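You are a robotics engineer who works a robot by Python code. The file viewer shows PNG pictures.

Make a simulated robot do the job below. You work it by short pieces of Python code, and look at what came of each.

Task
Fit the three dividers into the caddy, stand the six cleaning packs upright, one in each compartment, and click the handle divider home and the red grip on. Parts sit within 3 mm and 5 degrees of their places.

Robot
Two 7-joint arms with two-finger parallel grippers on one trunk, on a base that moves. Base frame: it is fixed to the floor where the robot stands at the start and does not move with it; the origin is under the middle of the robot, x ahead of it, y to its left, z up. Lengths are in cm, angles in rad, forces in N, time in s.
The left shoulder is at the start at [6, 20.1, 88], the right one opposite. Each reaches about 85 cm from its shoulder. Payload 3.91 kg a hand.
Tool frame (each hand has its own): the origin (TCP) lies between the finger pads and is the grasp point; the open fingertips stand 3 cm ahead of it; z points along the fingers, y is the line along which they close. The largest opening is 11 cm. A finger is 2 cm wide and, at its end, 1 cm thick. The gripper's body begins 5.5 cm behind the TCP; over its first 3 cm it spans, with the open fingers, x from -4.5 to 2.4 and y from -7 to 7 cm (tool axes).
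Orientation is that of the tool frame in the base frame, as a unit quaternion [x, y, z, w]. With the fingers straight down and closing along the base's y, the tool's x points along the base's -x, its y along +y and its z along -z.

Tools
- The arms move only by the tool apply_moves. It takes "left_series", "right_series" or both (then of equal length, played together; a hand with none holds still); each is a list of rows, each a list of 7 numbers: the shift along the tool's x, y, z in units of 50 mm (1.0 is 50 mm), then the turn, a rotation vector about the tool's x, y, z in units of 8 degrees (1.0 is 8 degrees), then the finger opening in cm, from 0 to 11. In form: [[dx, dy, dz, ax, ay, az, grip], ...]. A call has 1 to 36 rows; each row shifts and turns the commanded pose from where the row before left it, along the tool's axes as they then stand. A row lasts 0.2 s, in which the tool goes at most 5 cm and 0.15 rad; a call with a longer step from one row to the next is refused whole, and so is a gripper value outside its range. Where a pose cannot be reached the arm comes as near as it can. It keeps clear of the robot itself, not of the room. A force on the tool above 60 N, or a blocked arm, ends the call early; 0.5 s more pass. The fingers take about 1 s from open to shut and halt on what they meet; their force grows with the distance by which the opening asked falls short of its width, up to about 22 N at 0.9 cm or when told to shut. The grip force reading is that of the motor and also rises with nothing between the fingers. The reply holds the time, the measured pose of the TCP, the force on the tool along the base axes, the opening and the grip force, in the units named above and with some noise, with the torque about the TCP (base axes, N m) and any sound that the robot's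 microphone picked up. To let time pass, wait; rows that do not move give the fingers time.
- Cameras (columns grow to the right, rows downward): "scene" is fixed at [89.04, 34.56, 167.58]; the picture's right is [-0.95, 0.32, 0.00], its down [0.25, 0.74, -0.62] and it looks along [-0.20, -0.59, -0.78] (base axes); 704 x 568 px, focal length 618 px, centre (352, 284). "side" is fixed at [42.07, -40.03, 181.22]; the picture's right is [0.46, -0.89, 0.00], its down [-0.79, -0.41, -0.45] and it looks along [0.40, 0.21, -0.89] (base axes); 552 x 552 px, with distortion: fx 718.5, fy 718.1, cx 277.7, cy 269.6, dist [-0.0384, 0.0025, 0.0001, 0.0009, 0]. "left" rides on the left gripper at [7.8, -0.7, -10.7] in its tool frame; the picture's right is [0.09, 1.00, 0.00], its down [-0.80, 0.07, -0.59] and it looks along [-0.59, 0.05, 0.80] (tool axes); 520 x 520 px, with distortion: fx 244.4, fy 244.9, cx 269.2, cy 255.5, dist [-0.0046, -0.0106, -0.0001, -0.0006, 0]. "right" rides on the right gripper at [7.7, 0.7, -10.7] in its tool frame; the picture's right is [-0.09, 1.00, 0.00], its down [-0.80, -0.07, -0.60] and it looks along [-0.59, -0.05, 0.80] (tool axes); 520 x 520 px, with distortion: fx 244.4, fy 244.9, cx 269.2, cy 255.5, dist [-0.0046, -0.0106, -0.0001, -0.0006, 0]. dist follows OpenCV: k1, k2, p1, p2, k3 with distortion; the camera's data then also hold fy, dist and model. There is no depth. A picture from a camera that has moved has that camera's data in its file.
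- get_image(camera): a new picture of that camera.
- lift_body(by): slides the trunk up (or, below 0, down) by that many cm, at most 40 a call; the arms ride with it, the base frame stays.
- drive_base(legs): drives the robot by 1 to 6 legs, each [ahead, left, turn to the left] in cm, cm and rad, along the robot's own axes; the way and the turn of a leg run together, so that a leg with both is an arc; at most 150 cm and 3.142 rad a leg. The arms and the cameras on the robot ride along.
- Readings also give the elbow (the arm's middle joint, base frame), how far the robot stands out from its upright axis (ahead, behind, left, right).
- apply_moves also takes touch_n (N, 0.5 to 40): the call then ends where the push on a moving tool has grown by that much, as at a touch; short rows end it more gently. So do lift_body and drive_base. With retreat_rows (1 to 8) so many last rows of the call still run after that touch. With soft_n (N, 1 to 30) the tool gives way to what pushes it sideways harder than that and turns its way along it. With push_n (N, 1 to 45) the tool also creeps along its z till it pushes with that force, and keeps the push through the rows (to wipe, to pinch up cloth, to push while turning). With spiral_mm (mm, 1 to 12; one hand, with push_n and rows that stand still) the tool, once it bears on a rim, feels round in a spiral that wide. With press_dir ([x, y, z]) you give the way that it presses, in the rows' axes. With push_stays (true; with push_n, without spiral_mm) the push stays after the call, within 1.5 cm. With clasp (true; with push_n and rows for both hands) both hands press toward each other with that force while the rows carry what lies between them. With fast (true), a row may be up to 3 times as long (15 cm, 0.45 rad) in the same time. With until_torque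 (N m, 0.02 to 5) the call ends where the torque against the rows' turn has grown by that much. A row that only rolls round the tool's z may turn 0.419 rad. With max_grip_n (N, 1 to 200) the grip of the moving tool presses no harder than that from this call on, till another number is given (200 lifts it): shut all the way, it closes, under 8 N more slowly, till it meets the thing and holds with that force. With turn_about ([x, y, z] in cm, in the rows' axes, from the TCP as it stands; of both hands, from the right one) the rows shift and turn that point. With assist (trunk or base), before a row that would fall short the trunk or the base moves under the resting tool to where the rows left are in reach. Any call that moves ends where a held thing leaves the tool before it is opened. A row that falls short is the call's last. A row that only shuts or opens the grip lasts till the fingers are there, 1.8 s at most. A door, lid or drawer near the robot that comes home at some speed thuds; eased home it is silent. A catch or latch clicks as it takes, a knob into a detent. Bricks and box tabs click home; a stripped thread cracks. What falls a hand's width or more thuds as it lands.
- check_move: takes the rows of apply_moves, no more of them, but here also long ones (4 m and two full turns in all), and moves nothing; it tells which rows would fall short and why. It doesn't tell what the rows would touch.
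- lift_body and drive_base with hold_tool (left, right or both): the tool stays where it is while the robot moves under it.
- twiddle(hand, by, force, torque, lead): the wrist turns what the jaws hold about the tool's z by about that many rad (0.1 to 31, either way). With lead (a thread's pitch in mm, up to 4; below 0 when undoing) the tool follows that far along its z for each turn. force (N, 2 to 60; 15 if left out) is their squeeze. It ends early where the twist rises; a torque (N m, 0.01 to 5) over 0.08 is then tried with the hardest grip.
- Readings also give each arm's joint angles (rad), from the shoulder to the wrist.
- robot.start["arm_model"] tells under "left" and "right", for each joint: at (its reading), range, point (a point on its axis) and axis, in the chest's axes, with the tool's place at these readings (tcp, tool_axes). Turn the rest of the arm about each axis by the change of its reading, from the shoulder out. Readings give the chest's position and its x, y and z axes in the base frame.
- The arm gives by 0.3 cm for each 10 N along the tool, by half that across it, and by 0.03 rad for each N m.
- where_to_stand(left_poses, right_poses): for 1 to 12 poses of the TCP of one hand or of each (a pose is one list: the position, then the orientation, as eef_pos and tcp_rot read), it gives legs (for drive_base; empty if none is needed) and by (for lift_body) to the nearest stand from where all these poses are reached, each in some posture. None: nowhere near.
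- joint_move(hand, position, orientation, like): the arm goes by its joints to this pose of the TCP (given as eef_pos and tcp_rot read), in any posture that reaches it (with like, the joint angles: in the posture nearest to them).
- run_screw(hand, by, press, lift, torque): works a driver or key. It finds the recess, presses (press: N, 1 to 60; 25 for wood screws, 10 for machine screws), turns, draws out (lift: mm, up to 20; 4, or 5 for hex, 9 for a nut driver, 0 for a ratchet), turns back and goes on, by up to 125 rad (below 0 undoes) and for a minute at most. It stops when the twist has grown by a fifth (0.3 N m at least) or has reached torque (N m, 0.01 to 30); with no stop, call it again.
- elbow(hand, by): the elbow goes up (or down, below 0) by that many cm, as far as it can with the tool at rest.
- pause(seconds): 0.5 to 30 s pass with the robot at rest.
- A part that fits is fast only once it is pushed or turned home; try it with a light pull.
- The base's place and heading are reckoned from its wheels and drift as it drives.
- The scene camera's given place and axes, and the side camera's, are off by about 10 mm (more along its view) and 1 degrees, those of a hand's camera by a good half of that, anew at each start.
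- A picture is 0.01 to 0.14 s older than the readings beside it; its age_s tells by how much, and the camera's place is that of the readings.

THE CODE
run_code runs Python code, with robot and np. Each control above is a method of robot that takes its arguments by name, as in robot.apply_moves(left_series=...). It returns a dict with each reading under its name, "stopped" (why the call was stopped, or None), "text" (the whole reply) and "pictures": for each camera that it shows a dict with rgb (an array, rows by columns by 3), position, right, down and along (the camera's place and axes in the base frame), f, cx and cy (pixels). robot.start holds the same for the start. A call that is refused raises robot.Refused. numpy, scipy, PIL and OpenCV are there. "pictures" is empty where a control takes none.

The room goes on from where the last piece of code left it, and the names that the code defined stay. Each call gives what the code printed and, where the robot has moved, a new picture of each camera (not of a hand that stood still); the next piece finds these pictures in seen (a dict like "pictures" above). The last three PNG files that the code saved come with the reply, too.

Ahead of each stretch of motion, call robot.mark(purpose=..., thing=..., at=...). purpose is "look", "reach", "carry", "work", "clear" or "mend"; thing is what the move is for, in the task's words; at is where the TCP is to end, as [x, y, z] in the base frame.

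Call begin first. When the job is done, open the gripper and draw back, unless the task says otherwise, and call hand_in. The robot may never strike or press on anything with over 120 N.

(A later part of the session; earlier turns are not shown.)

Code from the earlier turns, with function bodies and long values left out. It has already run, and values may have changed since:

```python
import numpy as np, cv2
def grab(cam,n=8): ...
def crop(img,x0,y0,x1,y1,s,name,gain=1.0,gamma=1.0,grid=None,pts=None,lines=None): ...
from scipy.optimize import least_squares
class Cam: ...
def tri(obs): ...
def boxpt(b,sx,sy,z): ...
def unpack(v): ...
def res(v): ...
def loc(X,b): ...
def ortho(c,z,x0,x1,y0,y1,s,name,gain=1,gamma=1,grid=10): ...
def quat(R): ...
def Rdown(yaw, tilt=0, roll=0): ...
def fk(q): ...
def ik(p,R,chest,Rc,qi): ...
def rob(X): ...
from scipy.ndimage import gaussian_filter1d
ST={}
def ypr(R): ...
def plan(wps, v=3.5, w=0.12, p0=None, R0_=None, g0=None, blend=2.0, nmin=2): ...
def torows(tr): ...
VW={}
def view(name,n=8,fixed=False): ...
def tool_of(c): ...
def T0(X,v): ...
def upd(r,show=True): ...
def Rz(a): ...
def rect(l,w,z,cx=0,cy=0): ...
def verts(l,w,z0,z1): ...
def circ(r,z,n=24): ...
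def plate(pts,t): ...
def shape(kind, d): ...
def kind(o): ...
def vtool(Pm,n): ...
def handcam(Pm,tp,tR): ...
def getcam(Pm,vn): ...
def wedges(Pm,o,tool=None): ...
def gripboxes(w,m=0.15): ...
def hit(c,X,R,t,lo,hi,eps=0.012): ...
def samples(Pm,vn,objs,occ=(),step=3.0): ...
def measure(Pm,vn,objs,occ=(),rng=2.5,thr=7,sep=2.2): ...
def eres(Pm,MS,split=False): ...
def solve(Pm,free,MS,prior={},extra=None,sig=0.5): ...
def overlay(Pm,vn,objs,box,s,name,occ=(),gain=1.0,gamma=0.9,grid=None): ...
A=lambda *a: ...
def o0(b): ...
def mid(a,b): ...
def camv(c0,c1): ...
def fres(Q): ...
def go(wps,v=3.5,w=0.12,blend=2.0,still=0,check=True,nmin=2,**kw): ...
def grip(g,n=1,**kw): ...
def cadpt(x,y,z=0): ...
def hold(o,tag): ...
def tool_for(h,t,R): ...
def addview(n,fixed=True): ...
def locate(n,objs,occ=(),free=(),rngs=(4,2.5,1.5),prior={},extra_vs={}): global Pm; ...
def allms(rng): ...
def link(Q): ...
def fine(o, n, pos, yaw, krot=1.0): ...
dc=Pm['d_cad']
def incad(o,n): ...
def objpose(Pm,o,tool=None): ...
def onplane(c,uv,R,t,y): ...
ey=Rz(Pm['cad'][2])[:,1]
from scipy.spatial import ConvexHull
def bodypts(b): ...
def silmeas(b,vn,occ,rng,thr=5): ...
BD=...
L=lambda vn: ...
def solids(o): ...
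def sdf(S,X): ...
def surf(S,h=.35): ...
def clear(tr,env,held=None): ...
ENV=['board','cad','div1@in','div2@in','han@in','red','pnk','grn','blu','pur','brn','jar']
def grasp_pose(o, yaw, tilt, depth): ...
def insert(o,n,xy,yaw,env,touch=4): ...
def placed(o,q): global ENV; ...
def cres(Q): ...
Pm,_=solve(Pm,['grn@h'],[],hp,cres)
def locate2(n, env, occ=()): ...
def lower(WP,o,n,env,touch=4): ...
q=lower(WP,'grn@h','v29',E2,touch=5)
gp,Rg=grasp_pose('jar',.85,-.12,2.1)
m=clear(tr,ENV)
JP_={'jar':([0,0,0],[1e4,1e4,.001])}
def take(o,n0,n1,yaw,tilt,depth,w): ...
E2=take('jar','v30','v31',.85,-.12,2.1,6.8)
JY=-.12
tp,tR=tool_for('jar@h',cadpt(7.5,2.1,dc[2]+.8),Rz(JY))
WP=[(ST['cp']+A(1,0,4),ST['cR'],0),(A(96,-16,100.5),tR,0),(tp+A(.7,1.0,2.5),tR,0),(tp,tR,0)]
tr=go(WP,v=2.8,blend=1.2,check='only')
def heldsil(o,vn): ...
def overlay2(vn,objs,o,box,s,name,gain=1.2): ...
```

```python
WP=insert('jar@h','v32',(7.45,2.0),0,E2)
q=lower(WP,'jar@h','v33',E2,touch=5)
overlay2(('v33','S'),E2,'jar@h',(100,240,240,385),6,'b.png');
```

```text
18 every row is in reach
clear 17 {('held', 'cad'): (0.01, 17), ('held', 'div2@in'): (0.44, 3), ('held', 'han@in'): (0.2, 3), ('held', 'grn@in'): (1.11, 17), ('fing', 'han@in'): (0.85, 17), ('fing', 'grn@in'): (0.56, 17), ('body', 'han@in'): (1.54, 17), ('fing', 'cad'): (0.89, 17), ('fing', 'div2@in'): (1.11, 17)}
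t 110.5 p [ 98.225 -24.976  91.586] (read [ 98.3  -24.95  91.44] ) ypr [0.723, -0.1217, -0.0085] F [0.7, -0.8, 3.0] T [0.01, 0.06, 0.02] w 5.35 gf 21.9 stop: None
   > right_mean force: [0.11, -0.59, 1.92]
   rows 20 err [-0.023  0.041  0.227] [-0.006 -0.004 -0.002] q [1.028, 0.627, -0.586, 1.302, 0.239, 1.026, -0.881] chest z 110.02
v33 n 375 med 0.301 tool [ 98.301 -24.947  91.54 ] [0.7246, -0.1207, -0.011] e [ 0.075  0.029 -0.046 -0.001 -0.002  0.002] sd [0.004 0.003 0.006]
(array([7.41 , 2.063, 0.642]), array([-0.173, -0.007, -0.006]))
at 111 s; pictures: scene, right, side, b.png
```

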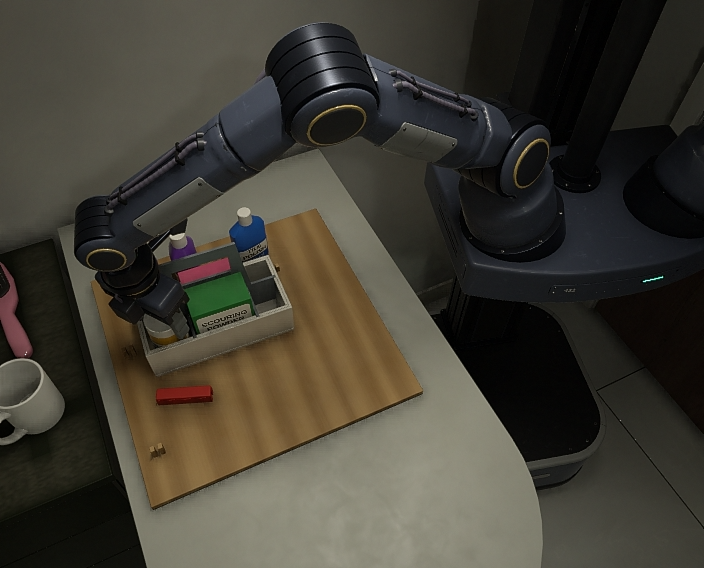

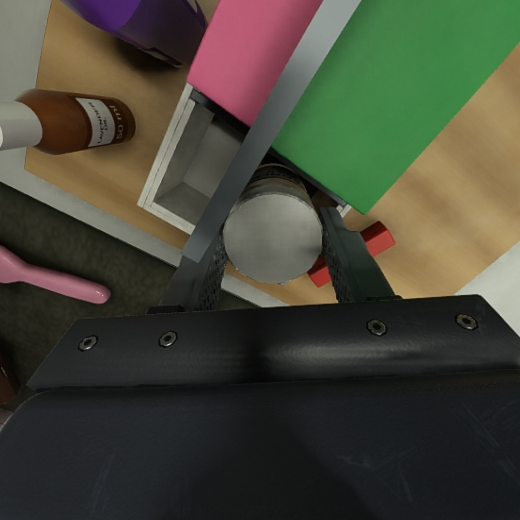

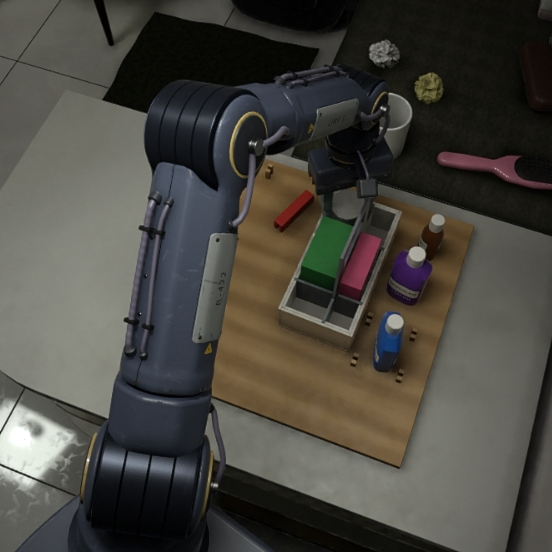

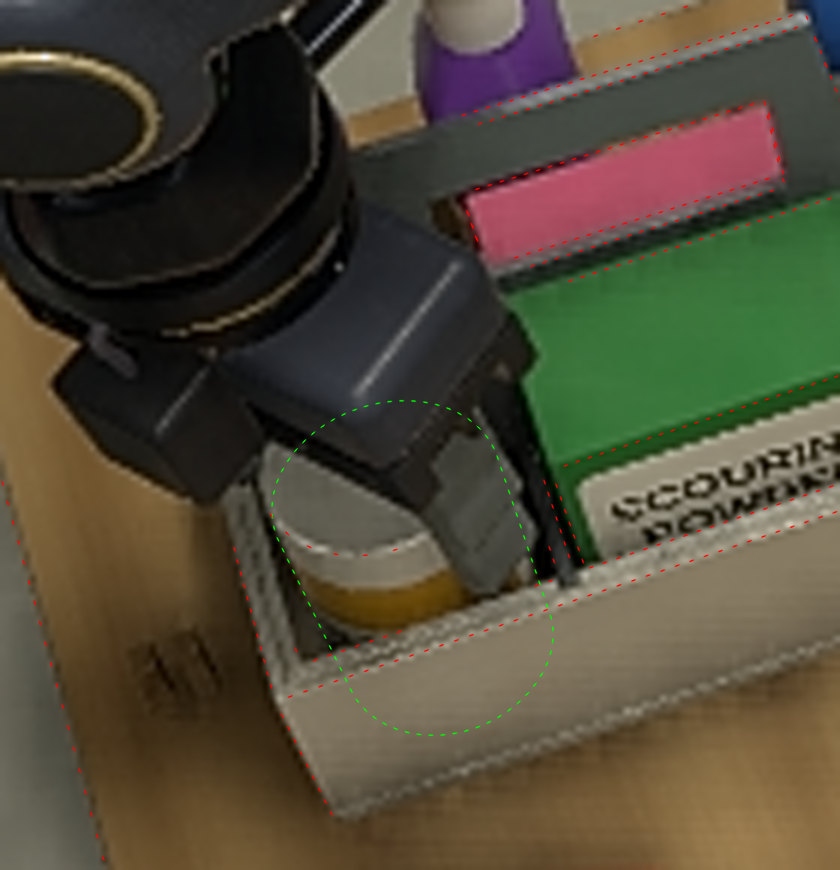

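```python
placed('jar',q)
gp,Rg=grasp_pose('brn',.3,.18,1.8); print(gp)
WP=[(ST['cp']+A(.2,0,4),ST['cR'],6.1),(ST['cp']+A(2.5,-1,8),Rdown(.6,0),5),(gp+A(1.5,3,7),Rg,4),(gp+A(0,0,3.4),Rg,4)]
ST['g']=6.2; tr=go(WP,v=2.6,blend=1.0,check='only'); m=clear(tr,ENV)
assert m>.2
robot.mark(purpose='clear',thing='marble wax pack',at=list(WP[0][0]))
grip(6.2)
robot.mark(purpose='reach',thing='lavender oil pack',at=list(gp))
go(WP,v=2.6,blend=1.0)
addview('v34'); locate2('v34',ENV)
def refit(o,n): locate(n,ENV,free=[o],prior={o:(Pm[o].copy(),[.1,.1,.0001])},rngs=(2,1.5))
refit('brn','v34')
overlay(Pm,('v34','H'),ENV,(20,0,500,320),2.5,'a.png',gain=1.2)
```

```text
[100.569 -38.55   92.638]
11 every row is in reach
clear 11 {('fing', 'cad'): (1.18, 1), ('fing', 'div2@in'): (1.36, 1), ('body', 'han@in'): (1.63, 1), ('fing', 'han@in'): (1.06, 1), ('fing', 'grn@in'): (0.39, 1), ('fing', 'jar@in'): (0.27, 1), ('fing', 'brn'): (1.73, 11)}
t 111.7 p [ 98.289 -24.889  91.558] (read [ 98.35 -24.94  91.44] ) ypr [0.7223, -0.1216, -0.0099] F [-0.1, -0.3, 0.6] T [-0.02, 0.0, 0.0] w 6.15 gf 0.1 stop: None
   > right_mean force: [-0.17, 0.0, -0.29]
t 114.7 p [100.506 -38.551  96.03 ] (read [100.62 -38.61  96.2 ] ) ypr [0.298, 0.1831, -0.0018] F [0.0, -0.6, 0.3] T [0.01, -0.01, 0.01] w 3.95 gf 0.0 stop: None
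   rows 11 err [-0.062 -0.002 -0.008] [-0.001 -0.004 -0.002] q [1.391, 0.527, -0.548, 1.302, 0.581, 0.946, -0.97] chest z 110.06
v34 n 413 med 0.239 tool [100.659 -38.6    96.01 ] [0.2974, 0.1871, -0.0004] e [ 0.153 -0.048 -0.02   0.003 -0.003 -0.   ] sd [0.005 0.006 0.01 ]
v34 n 414 med 0.235 tool [100.659 -38.604  96.015] [0.2973, 0.1868, -0.0002] e [ 0.152 -0.053 -0.015  0.003 -0.003 -0.   ] sd [0.005 0.006 0.011]
   brn [100.91 -38.46   0.  ] [0.015 0.012 0.   ]
at 115 s; pictures: scene, right, side, a.png
```

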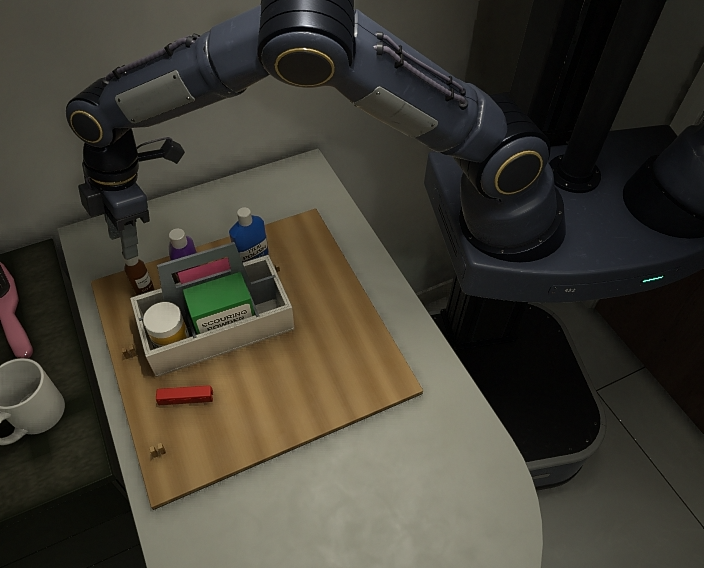

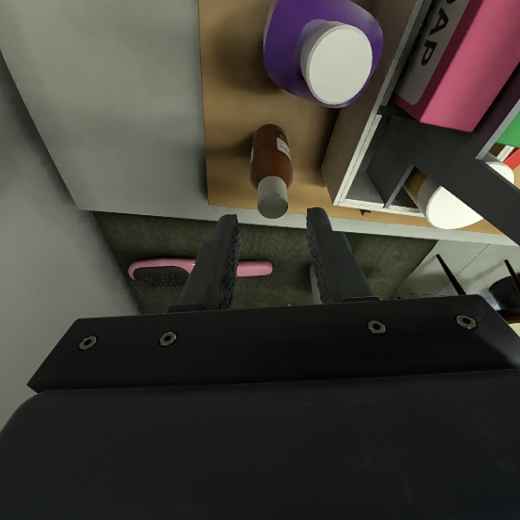

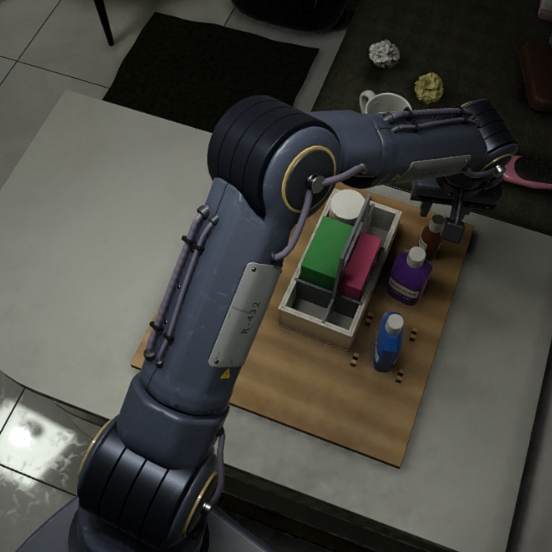

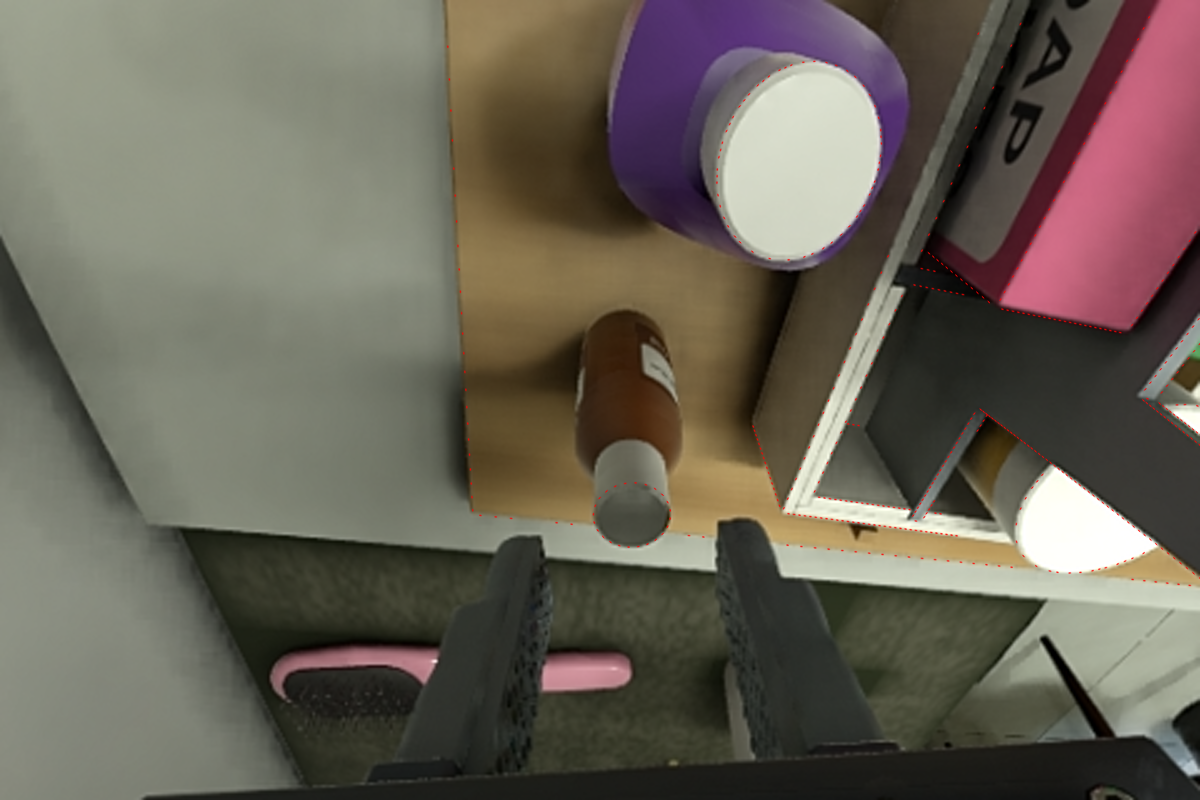

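```python
E2=take('brn','v34','v35',.3,.18,1.8,3.4)
tp,tR=tool_for('brn@h',cadpt(-8.4,-3.2,dc[2]+.8),Rz(-.15)); print(tp,ypr(tR))
z0=ST['cp'][2]
WP=[(ST['cp']+A(0,0,9),ST['cR'],0),(np.r_[cadpt(5,-6.2)[:2],z0+13.3],tR,0),(np.r_[cadpt(-8.8,-4.4)[:2],z0+13],tR,0),(tp+A(0,-.3,2.5),tR,0),(tp,tR,0)]
tr=go(WP,v=2.6,blend=1.0,check='only'); clear(tr,E2,'brn@h')
print('at release:'); clear([(tp-A(0,0,6.6),tR,3.0)]*2,E2)
overlay2(('v35','H'),E2,'brn@h',(120,60,420,320),4,'a.png');
```

```text
5 every row is in reach
clear 5 {('fing', 'brn'): (0.57, 5)}
t 116.0 p [100.424 -38.623  92.754] (read [100.52 -38.66  92.84] ) ypr [0.2984, 0.1783, -0.0021] F [-0.3, -0.6, 0.2] T [0.02, -0.01, -0.01] w 3.45 gf 0.1 stop: None
   rows 5 err [-0.053 -0.111  0.092] [-0.002  0.001 -0.002] q [1.412, 0.583, -0.52, 1.319, 0.614, 0.881, -1.002] chest z 110.06
t 116.8 p [100.404 -38.617  92.763] (read [100.5  -38.65  92.85] ) ypr [0.2986, 0.1771, -0.0023] F [0.0, -0.6, -0.1] T [-0.01, 0.03, 0.01] w 1.89 gf 22.2 stop: None
   > right_mean force: [-0.11, 0.07, 0.16]
v35 n 310 med 0.208 tool [100.553 -38.615  92.614] [0.296, 0.1841, 0.0005] e [ 0.149  0.002 -0.149  0.005 -0.006 -0.002] sd [0.003 0.005 0.009]
[ 1.723  0.038 11.367  0.028  0.183  0.295]
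v35 n 324 med 0.205 tool [100.553 -38.615  92.611] [0.2959, 0.1841, 0.0007] e [ 0.149  0.002 -0.152  0.005 -0.006 -0.002] sd [0.003 0.005 0.008]
   brn@h [ 1.755 -0.014 11.341  0.027  0.182  0.295] [0.052 0.029 0.069 0.003 0.003 0.001]
[ 82.332 -31.322  99.78 ] [0.146 0.183 0.   ]
17 every row is in reach
clear 17 {('held', 'pur'): (1.89, 9), ('held', 'han@in'): (0.72, 17), ('held', 'pnk@in'): (1.18, 17), ('fing', 'han@in'): (1.55, 17), ('held', 'cad'): (0.81, 17), ('held', 'div1@in'): (1.04, 17)}
at release:
clear 1 {('body', 'han@in'): (1.24, 1), ('fing', 'han@in'): (0.84, 1), ('fing', 'pnk@in'): (1.46, 1), ('fing', 'grn@in'): (1.88, 1)}
at 117 s; pictures: scene, right, side, a.png
```

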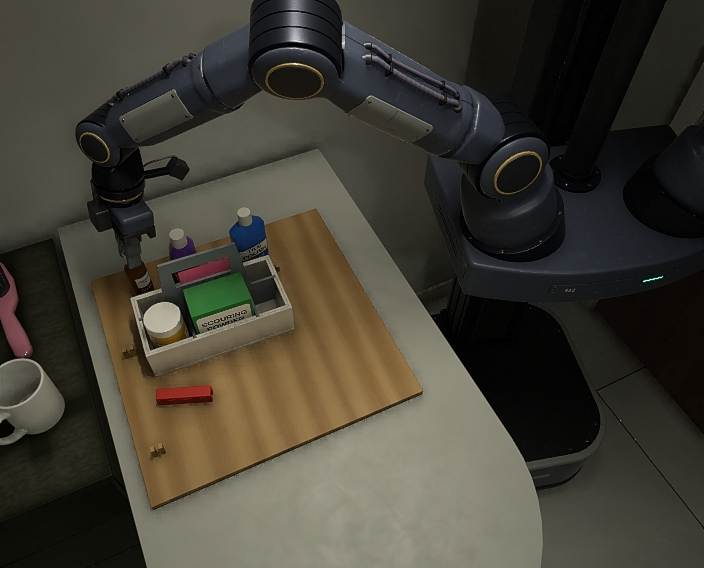

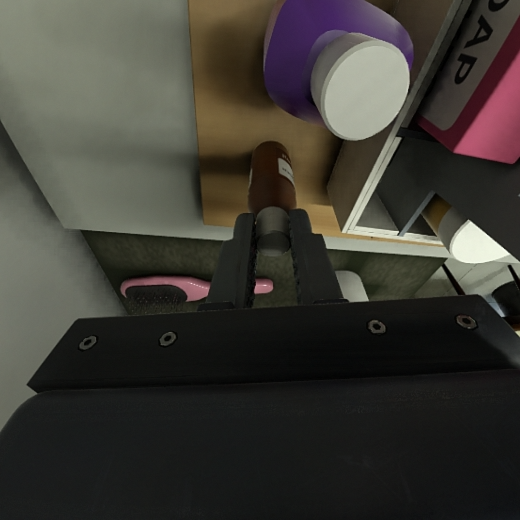

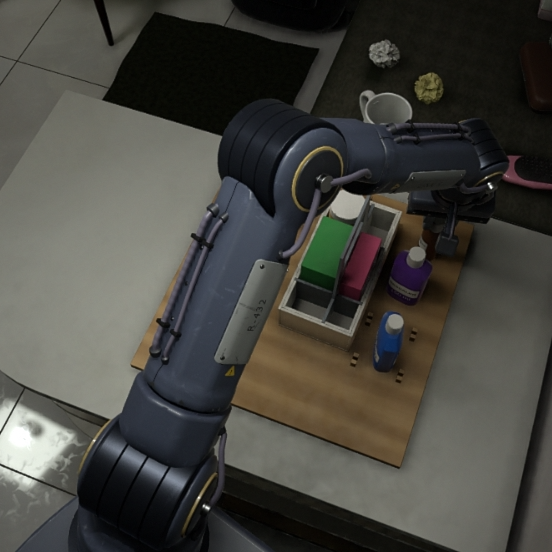

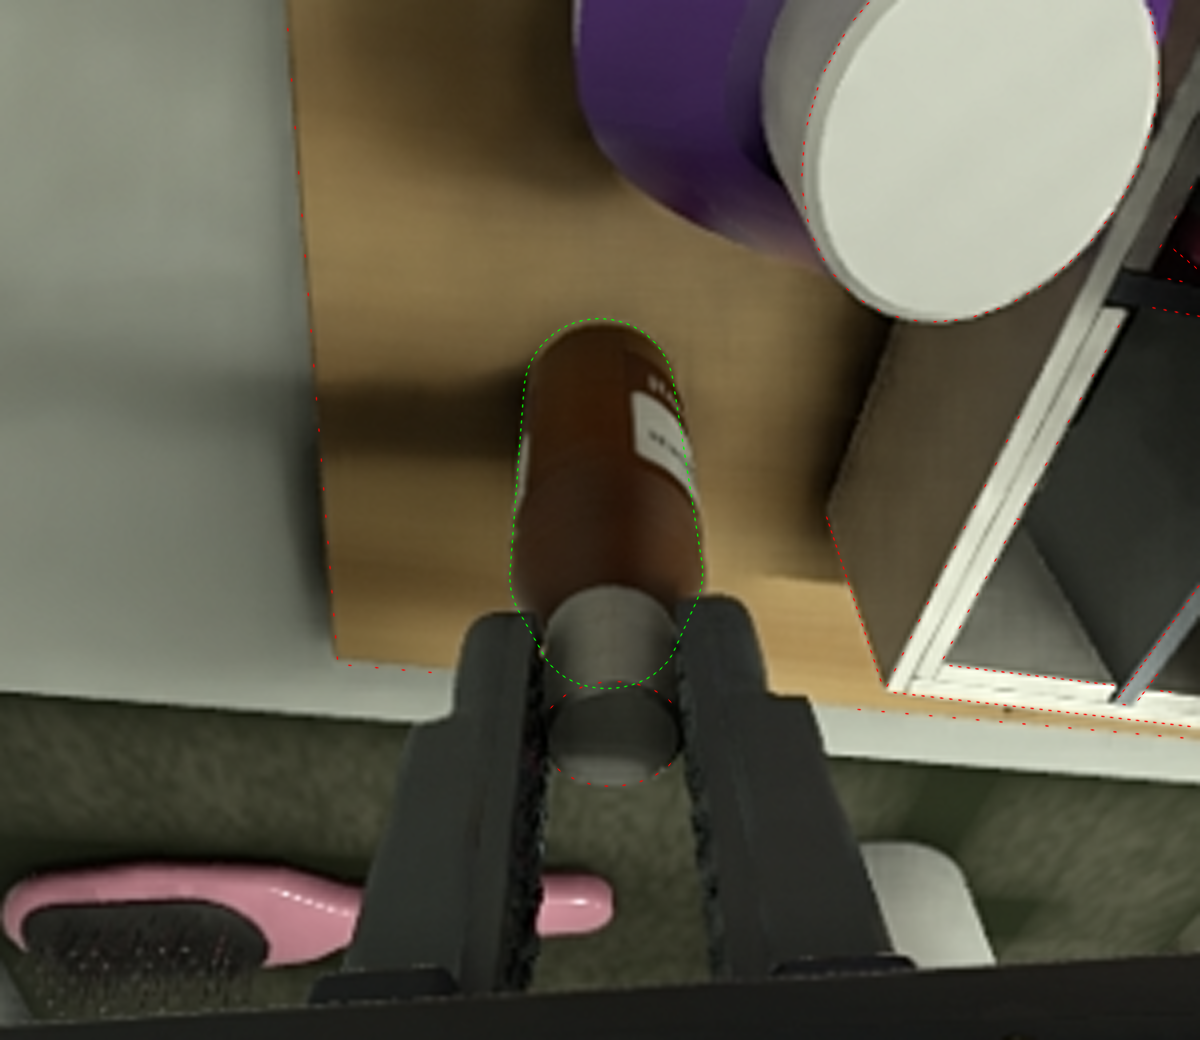

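```python
robot.mark(purpose='carry',thing='lavender oil pack',at=list(tp-A(0,0,6.6)))
go(WP,v=2.5,blend=1.0)
addview('v36')
locate2('v36',E2,occ=['brn@h'])
print(incad('brn@h','v36'))
overlay2(('v36','H'),E2,'brn@h',(120,60,420,320),4,'a.png')
overlay2(('v36','S'),E2,'brn@h',(190,180,310,330),6,'b.png');
```

```text
t 120.6 p [ 82.488 -31.352  99.674] (read [ 82.37 -31.44  99.79] ) ypr [0.1462, 0.1835, -0.0031] F [0.1, 0.2, -1.3] T [-0.02, 0.01, -0.02] w 1.89 gf 21.8 stop: None
   rows 17 err [ 0.156 -0.03  -0.106] [-0.003 -0.    -0.   ] q [1.004, -0.068, -0.656, 2.077, 0.11, 0.602, -0.501] chest z 110.03
v36 n 431 med 0.197 tool [ 82.349 -31.333  99.667] [0.1476, 0.186, -0.0019] e [-0.139  0.019 -0.008  0.002 -0.002  0.002] sd [0.009 0.009 0.011]
(array([-8.353, -3.232,  7.074]), array([-0.202, -0.003, -0.001]))
at 121 s; pictures: scene, right, side, a.png, b.png
```

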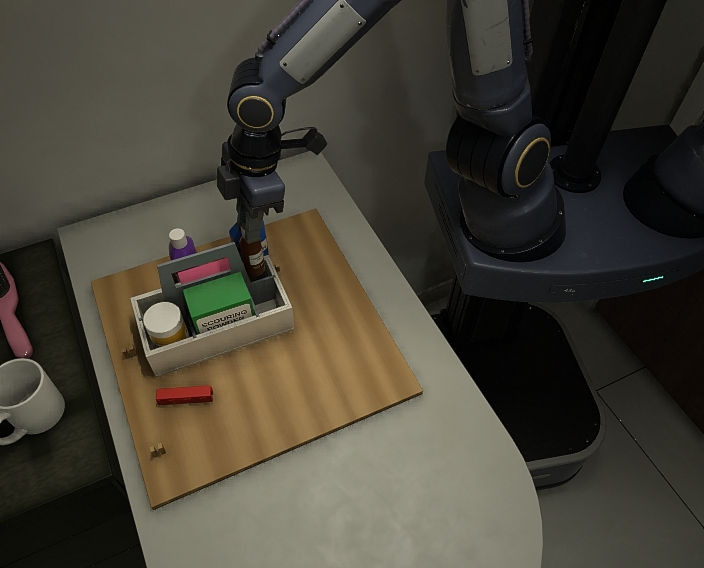

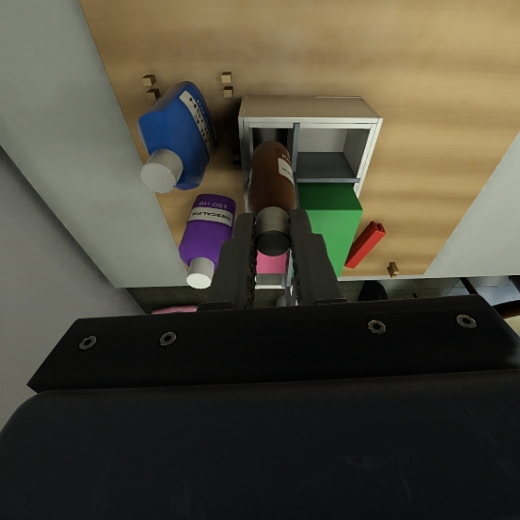

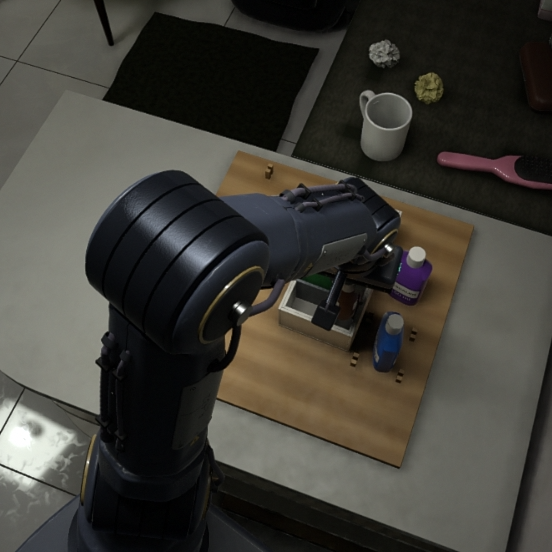

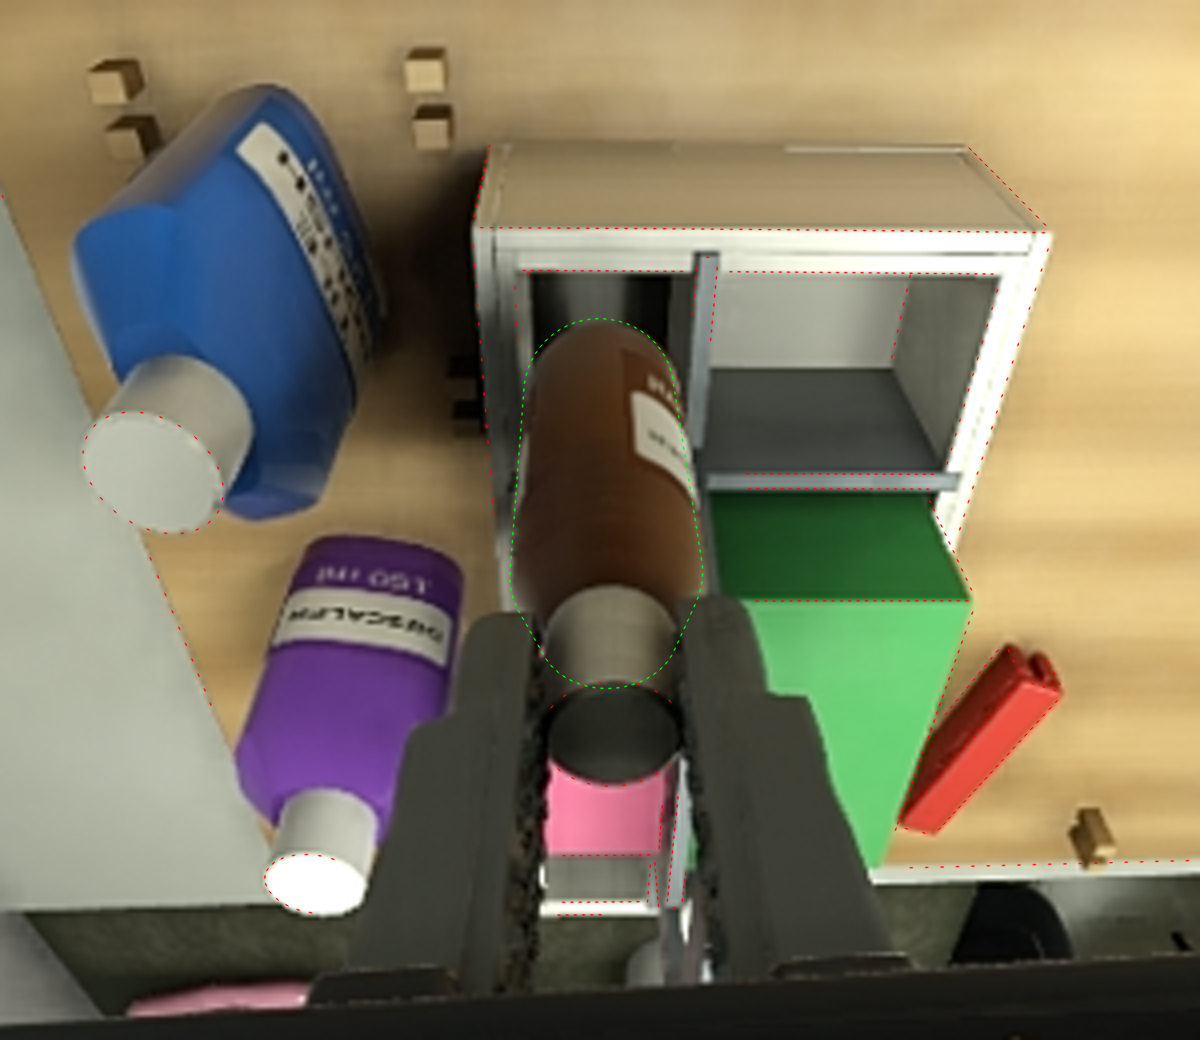

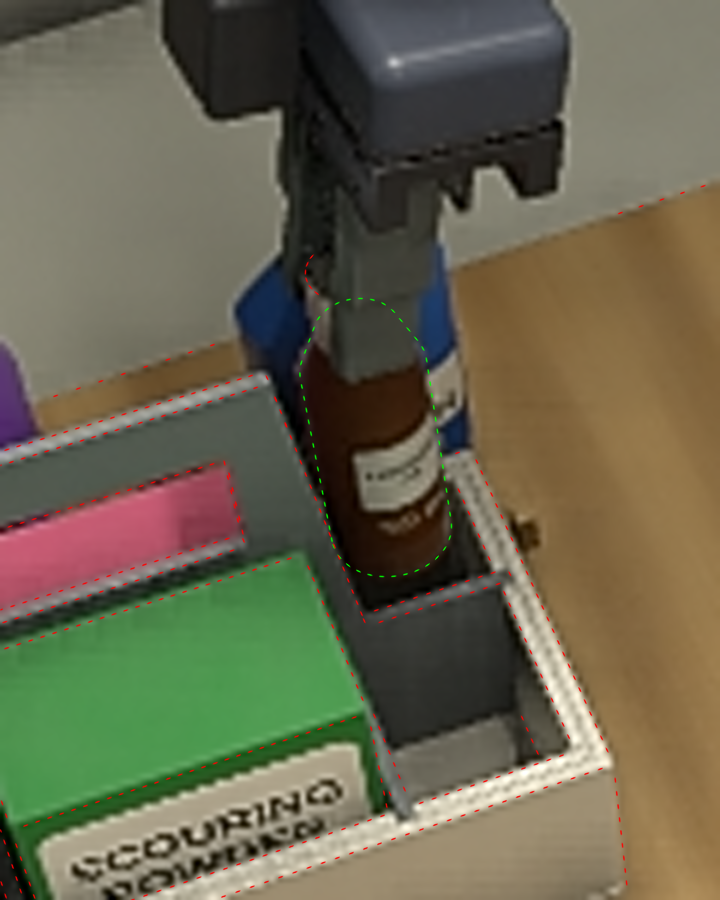

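```python
WP=insert('brn@h','v36',(-8.42,-3.16),0,E2)
q=lower(WP,'brn@h','v37',E2,touch=4)
overlay2(('v37','H'),E2,'brn@h',(120,60,420,320),4,'a.png');
```

```text
17 every row is in reach
clear 16 {('held', 'cad'): (0.14, 16), ('held', 'div1@in'): (0.72, 3), ('fing', 'han@in'): (0.91, 16), ('held', 'han@in'): (0.23, 3), ('held', 'pnk@in'): (1.19, 1), ('fing', 'pnk@in'): (1.52, 16), ('fing', 'grn@in'): (1.94, 13), ('body', 'han@in'): (1.38, 16)}
t 124.7 p [ 82.278 -31.201  93.384] (read [ 82.38 -31.08  93.41] ) ypr [0.1467, 0.1834, -0.0043] F [1.1, 0.1, -0.9] T [-0.02, -0.02, 0.01] w 1.89 gf 22.0 stop: stopped in row 18 (right hand): the force on the tool changed by as much as was asked; the commanded pose now lies on the row's line, as far along as the tool got
   > stopped in row 18 (right hand): the force on the tool changed by as much as was asked; the commanded pose now lies on the row's line, as far along as the tool got
   rows 19 err [0.017 0.053 0.21 ] [-0.004 -0.001 -0.   ] q [1.082, 0.143, -0.642, 2.128, 0.513, 0.424, -0.876] chest z 110.03
v37 n 325 med 0.178 tool [ 82.317 -31.213  93.247] [0.1486, 0.1847, -0.0017] e [ 0.04  -0.012 -0.137  0.003 -0.001  0.002] sd [0.007 0.007 0.007]
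(array([-8.393, -3.107,  0.654]), array([-0.201, -0.002, -0.001]))
at 125 s; pictures: scene, right, side, a.png
```

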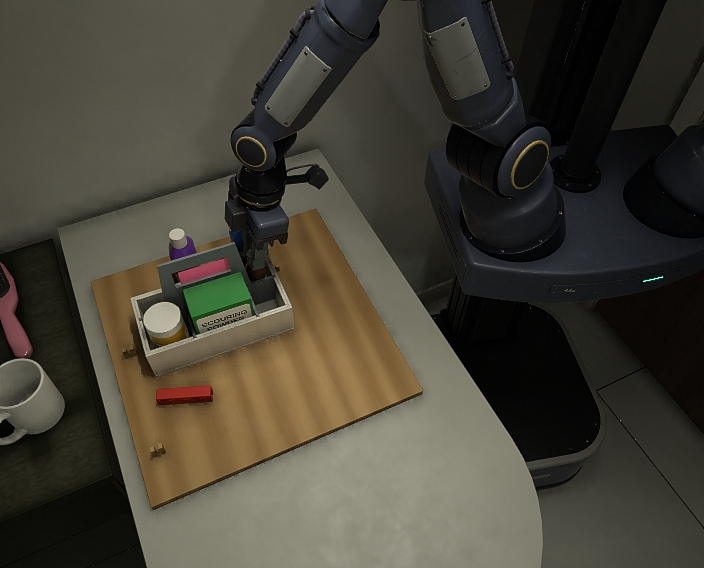

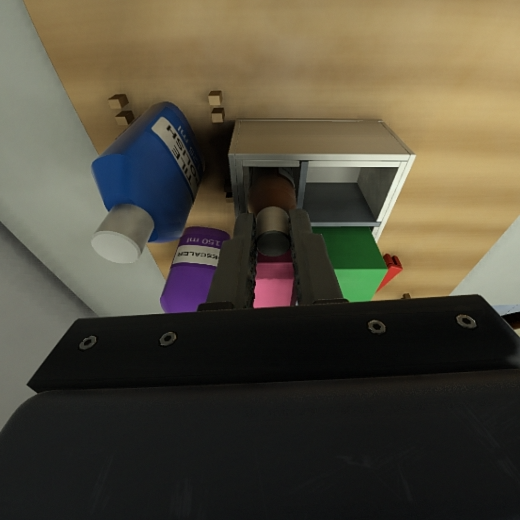

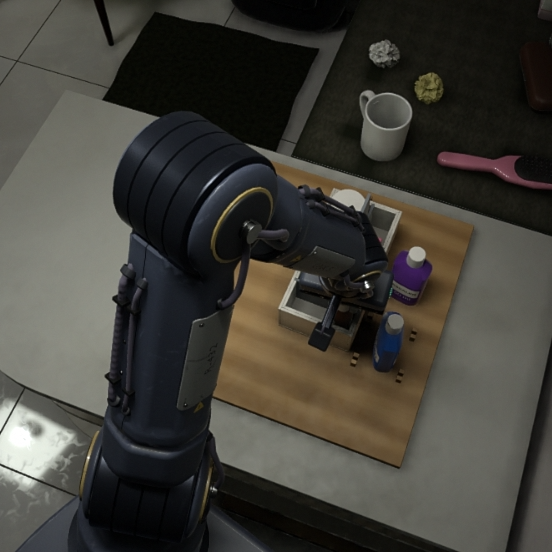

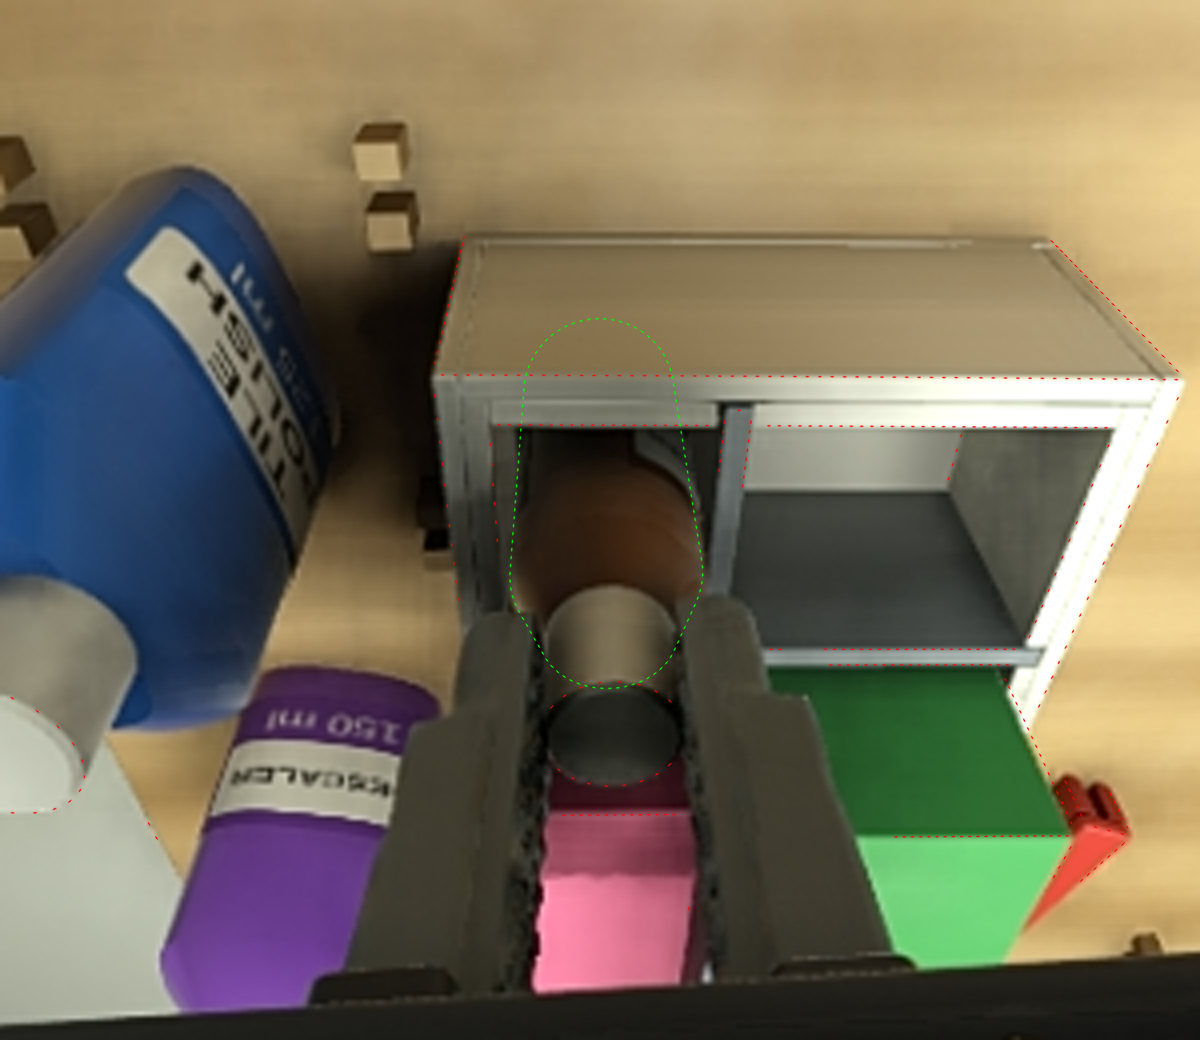

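```python
placed('brn',q)
gp,Rg=grasp_pose('blu',-.25,0,1.85); print(gp)
WP=[(ST['cp']+A(-.6,0,4),ST['cR'],3.2),(gp+A(0,2,5),Rg,4.2),(gp+A(0,0,3.4),Rg,4.2)]
ST['g']=3.0; tr=go(WP,v=2.4,blend=1.0,check='only'); m=clear(tr,ENV)
assert m>.2
robot.mark(purpose='clear',thing='lavender oil pack',at=list(WP[0][0]))
grip(3.0)
robot.mark(purpose='reach',thing='tile polish pack',at=list(gp))
go(WP,v=2.4,blend=1.0)
addview('v38'); locate2('v38',ENV)
refit('blu','v38')
b=BD['blu']; L_=[(np.array([p,p+.4]),(0,255,0)) for p in silmeas(b,('v38','H'),['cad'],1.5)[3]]
crop(VW['v38'].img,150,80,400,310,5,'a.png',1.2,.9,lines=L_);
```

```text
[ 81.98  -38.789  94.649]
9 every row is in reach
clear 9 {('body', 'han@in'): (1.68, 1), ('fing', 'han@in'): (1.02, 1), ('fing', 'pnk@in'): (1.57, 1), ('fing', 'grn@in'): (2.0, 1), ('fing', 'brn@in'): (0.45, 1), ('fing', 'blu'): (1.76, 9)}
t 125.5 p [ 82.266 -31.189  93.401] (read [ 82.37 -31.07  93.42] ) ypr [0.1468, 0.1819, -0.005] F [-0.2, 0.1, 0.2] T [0.0, 0.0, 0.0] w 2.99 gf 0.0 stop: None
   > right_mean force: [0.09, -0.16, -0.06]
t 128.1 p [ 81.944 -38.628  98.108] (read [ 82.13 -38.75  98.2 ] ) ypr [-0.247, -0.0, 0.0022] F [0.1, -0.6, -0.2] T [-0.02, 0.01, 0.01] w 4.31 gf 0.0 stop: None
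   rows 9 err [-0.036  0.16   0.059] [ 0.002 -0.001  0.003] q [1.148, 0.159, -0.799, 1.888, 0.319, 0.831, -0.457] chest z 110.03
v38 n 586 med 0.211 tool [ 82.062 -38.879  98.043] [-0.2454, -0.0007, 0.002] e [ 0.118 -0.251 -0.065 -0.     0.001  0.002] sd [0.01  0.006 0.009]
v38 n 584 med 0.216 tool [ 82.062 -38.886  98.052] [-0.2451, -0.0006, 0.0021] e [ 0.117 -0.257 -0.057  0.     0.001  0.002] sd [0.012 0.006 0.009]
   blu [ 81.997 -38.856   0.31 ] [0.014 0.014 0.   ]
at 128 s; pictures: scene, right, side, a.png
```

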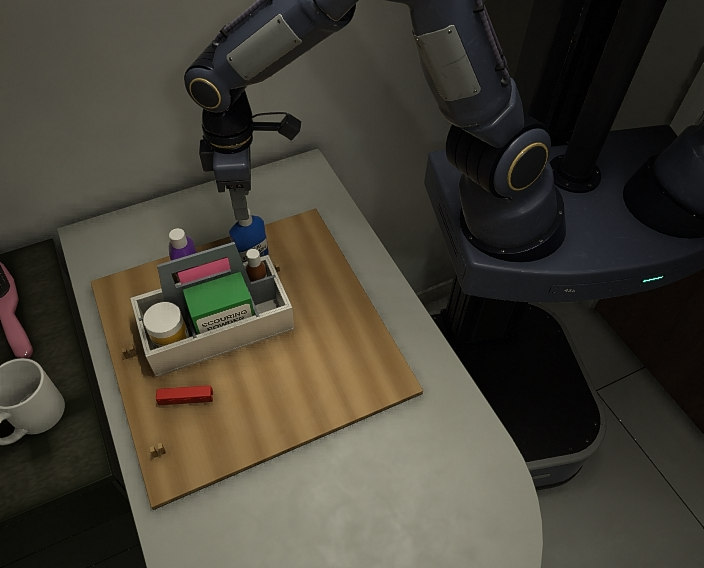

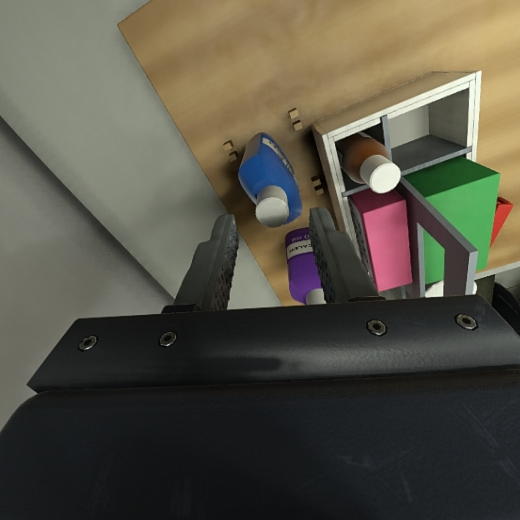

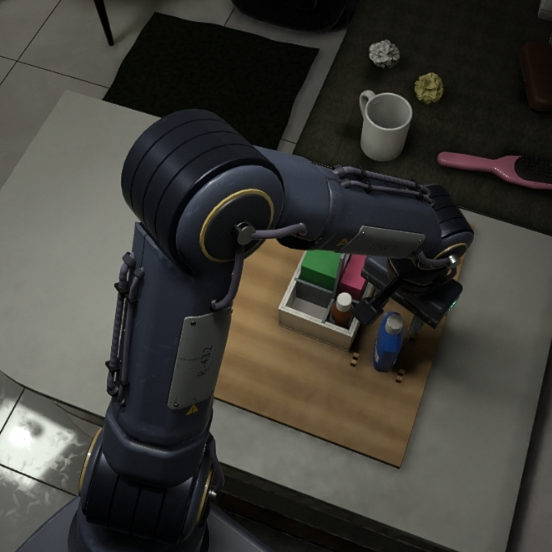

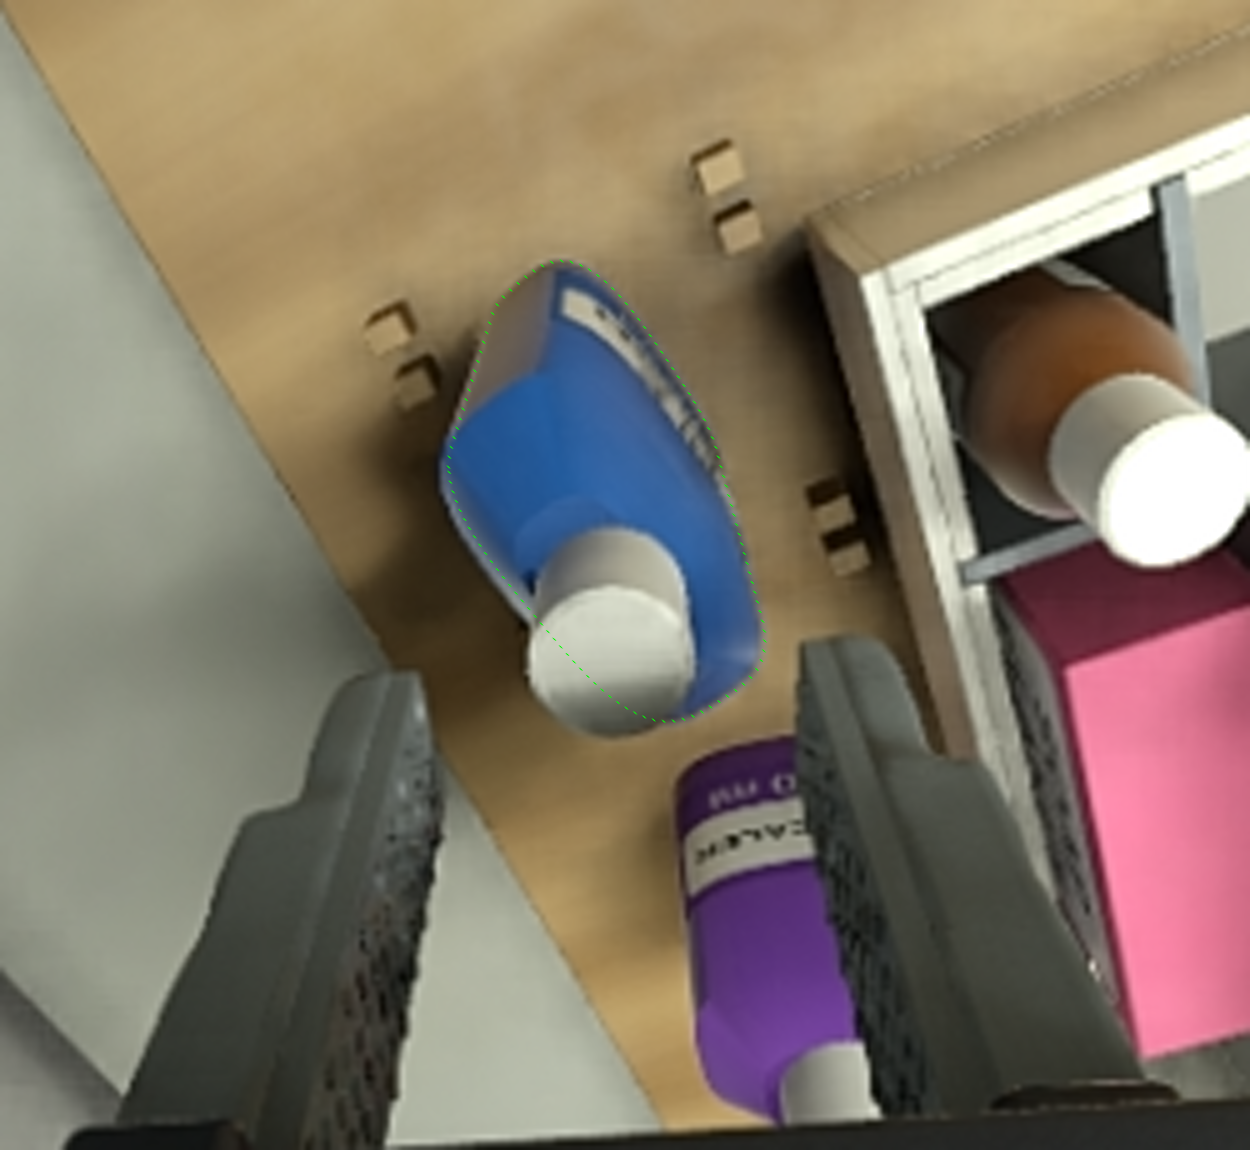

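```python
def heldfit(o,vns,occ=(),rngs=(3,2,1.5)):
    b=BD[kind(o)].copy(); b[:3]=0; XL=bodypts(b)-A(0,0,Pm['zb'][0]); h0=Pm[o].copy(); Hc=Pm['d_'+kind(o)][1]-1
    def capc(h): R,t=objpose({o:h},o,(np.zeros(3),np.eye(3))); return t+R@A(0,0,Hc)
    for rng in rngs:
        M_=[]
        for vn in vns:
            c=getcam(Pm,vn); tl=vtool(Pm,vn[0]); R,t=objpose(Pm,o,tl); X=XL@R.T+t; uv=c.proj(X); hv=ConvexHull(uv).vertices; hv=np.r_[hv,hv[0]]
            P2=uv[hv]; s=np.r_[0,np.cumsum(np.linalg.norm(np.diff(P2,axis=0),axis=1))]; q=np.arange(0,s[-1],2.0)
            k=np.searchsorted(s,q,'right')-1; f=((q-s[k])/(s[k+1]-s[k]))[:,None]; u=P2[k]+f*(P2[k+1]-P2[k]); Xl=XL[hv][k]+f*(XL[hv][k+1]-XL[hv][k]); Xs=Xl@R.T+t
            tg=P2[k+1]-P2[k]; tg/=np.linalg.norm(tg,axis=1)[:,None]; n=np.stack([tg[:,1],-tg[:,0]],1); ok=Xl[:,2]<b[6]+.3
            for lo,hi in gripboxes(VW[vn[0]].w,.25): ok&=~hit(c,Xs,tl[1],tl[0],lo,hi)
            ok&=~hit(c,Xs,R,t,(-1.4,-1.4,10),(1.4,1.4,12.6))
            for oo in occ:
                R2,t2=objpose(Pm,oo)
                for lo,hi in shape(kind(oo),Pm['d_'+kind(oo)])[1]: ok&=~hit(c,Xs,R2,t2,lo,hi,-.15)
            u,n=u[ok],n[ok]
            if len(u)<3: continue
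            ss=np.arange(-rng-1.5,rng+1.51,.25); Q=u[:,None]+ss[None,:,None]*n[:,None]
            prof=cv2.remap(c.img.astype(np.float32),Q[...,0].astype(np.float32),Q[...,1].astype(np.float32),cv2.INTER_CUBIC)
            g=np.linalg.norm(gaussian_filter1d(prof,1.8,axis=1,order=1,mode='nearest'),axis=2)*4; g[:,np.abs(ss)>rng]=0
            k=g.argmax(1); ok=(g.max(1)>5)&(np.abs(ss[k])<rng-.2); M_.append((c,tl,(u+ss[k][:,None]*n)[ok],n[ok]))
        def f(h):
            r=[]
            for c,tl,u,n in M_:
                R,t=objpose({o:h},o,tl); e=(c.proj(XL@R.T+t)@n.T).max(0)-(u*n).sum(1); r.append(np.sign(e)*np.sqrt(np.log1p((e/.6)**2))*.6)
            return np.concatenate(r+[(capc(h)-capc(h0))/.03,(h[3:]-h0[3:])/A(.005,.005,.05)])
        s=least_squares(f,Pm[o]); Pm[o]=s.x
    print('heldfit',Pm[o],'change',Pm[o]-h0,'n',len(s.fun),np.median(np.abs(s.fun)))
E2=take('blu','v38','v39',-.25,0,1.85,3.6)
heldfit('blu@h',[('v39','H'),('v39','S')],E2)
tp,tR=tool_for('blu@h',cadpt(7.4,-3.3,dc[2]+.8),Rz(Pm['cad'][2])); print(tp,ypr(tR))
z0=ST['cp'][2]
WP=[(ST['cp']+A(0,0,12),ST['cR'],0),(np.r_[cadpt(-4.5,-8)[:2],z0+14.8],tR,0),(np.r_[cadpt(8.5,-4.8)[:2],z0+14],tR,0),(tp+A(.8,-.8,3),tR,0),(tp,tR,0)]
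tr=go(WP,v=2.6,blend=1.0,check='only'); clear(tr,E2,'blu@h')
print('at release:'); clear([(tp-A(0,-.2,6.6),tR,3.3)]*2,E2)
overlay2(('v39','H'),E2,'blu@h',(120,60,420,320),4,'a.png');
```

```text
5 every row is in reach
clear 5 {('fing', 'blu'): (0.52, 5)}
t 129.4 p [ 81.84  -38.76   94.741] (read [ 81.92 -38.82  94.63] ) ypr [-0.2529, 0.005, -0.0021] F [0.1, -0.8, -0.3] T [0.03, 0.0, -0.05] w 3.71 gf 0.2 stop: None
   rows 5 err [-0.075 -0.002  0.094] [-0.003 -0.004 -0.003] q [1.199, 0.248, -0.761, 1.92, 0.431, 0.742, -0.543] chest z 110.03
t 130.4 p [ 81.823 -38.715  94.777] (read [ 81.9  -38.78  94.67] ) ypr [-0.253, 0.0045, -0.0026] F [-0.1, -0.1, 0.3] T [0.01, 0.0, -0.04] w 2.12 gf 22.0 stop: None
   > right_mean force: [0.11, -0.22, -0.05]
v39 n 486 med 0.173 tool [ 81.953 -38.807  94.57 ] [-0.2504, 0.0051, 0.0011] e [ 0.13  -0.092 -0.207  0.003 -0.001  0.003] sd [0.009 0.007 0.01 ]
[ 0.014 -0.051 13.446 -0.     0.005 -0.561]
v39 n 503 med 0.172 tool [ 81.954 -38.808  94.57 ] [-0.2503, 0.005, 0.0011] e [ 0.13  -0.093 -0.207  0.003 -0.001  0.003] sd [0.009 0.007 0.01 ]
   blu@h [ 0.035 -0.019 13.545 -0.001  0.005 -0.561] [0.052 0.031 0.062 0.002 0.003 0.001]
heldfit [ 0.015 -0.006 13.537 -0.003  0.003 -0.577] change [-0.02   0.013 -0.008 -0.002 -0.002 -0.016] n 109 0.22981686998588466
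[ 98.438 -30.504 101.846] [-0.524  0.004 -0.002]
17 every row is in reach
clear 17 {('held', 'han@in'): (0.46, 17), ('held', 'pnk@in'): (0.99, 17), ('held', 'jar@in'): (1.07, 17), ('held', 'cad'): (0.81, 17), ('held', 'div2@in'): (0.85, 17), ('held', 'grn@in'): (1.43, 17), ('fing', 'han@in'): (1.69, 17)}
at release:
clear 1 {('fing', 'han@in'): (1.14, 1), ('fing', 'pnk@in'): (1.97, 1), ('fing', 'jar@in'): (1.54, 1)}
at 130 s; pictures: scene, right, side, a.png
```

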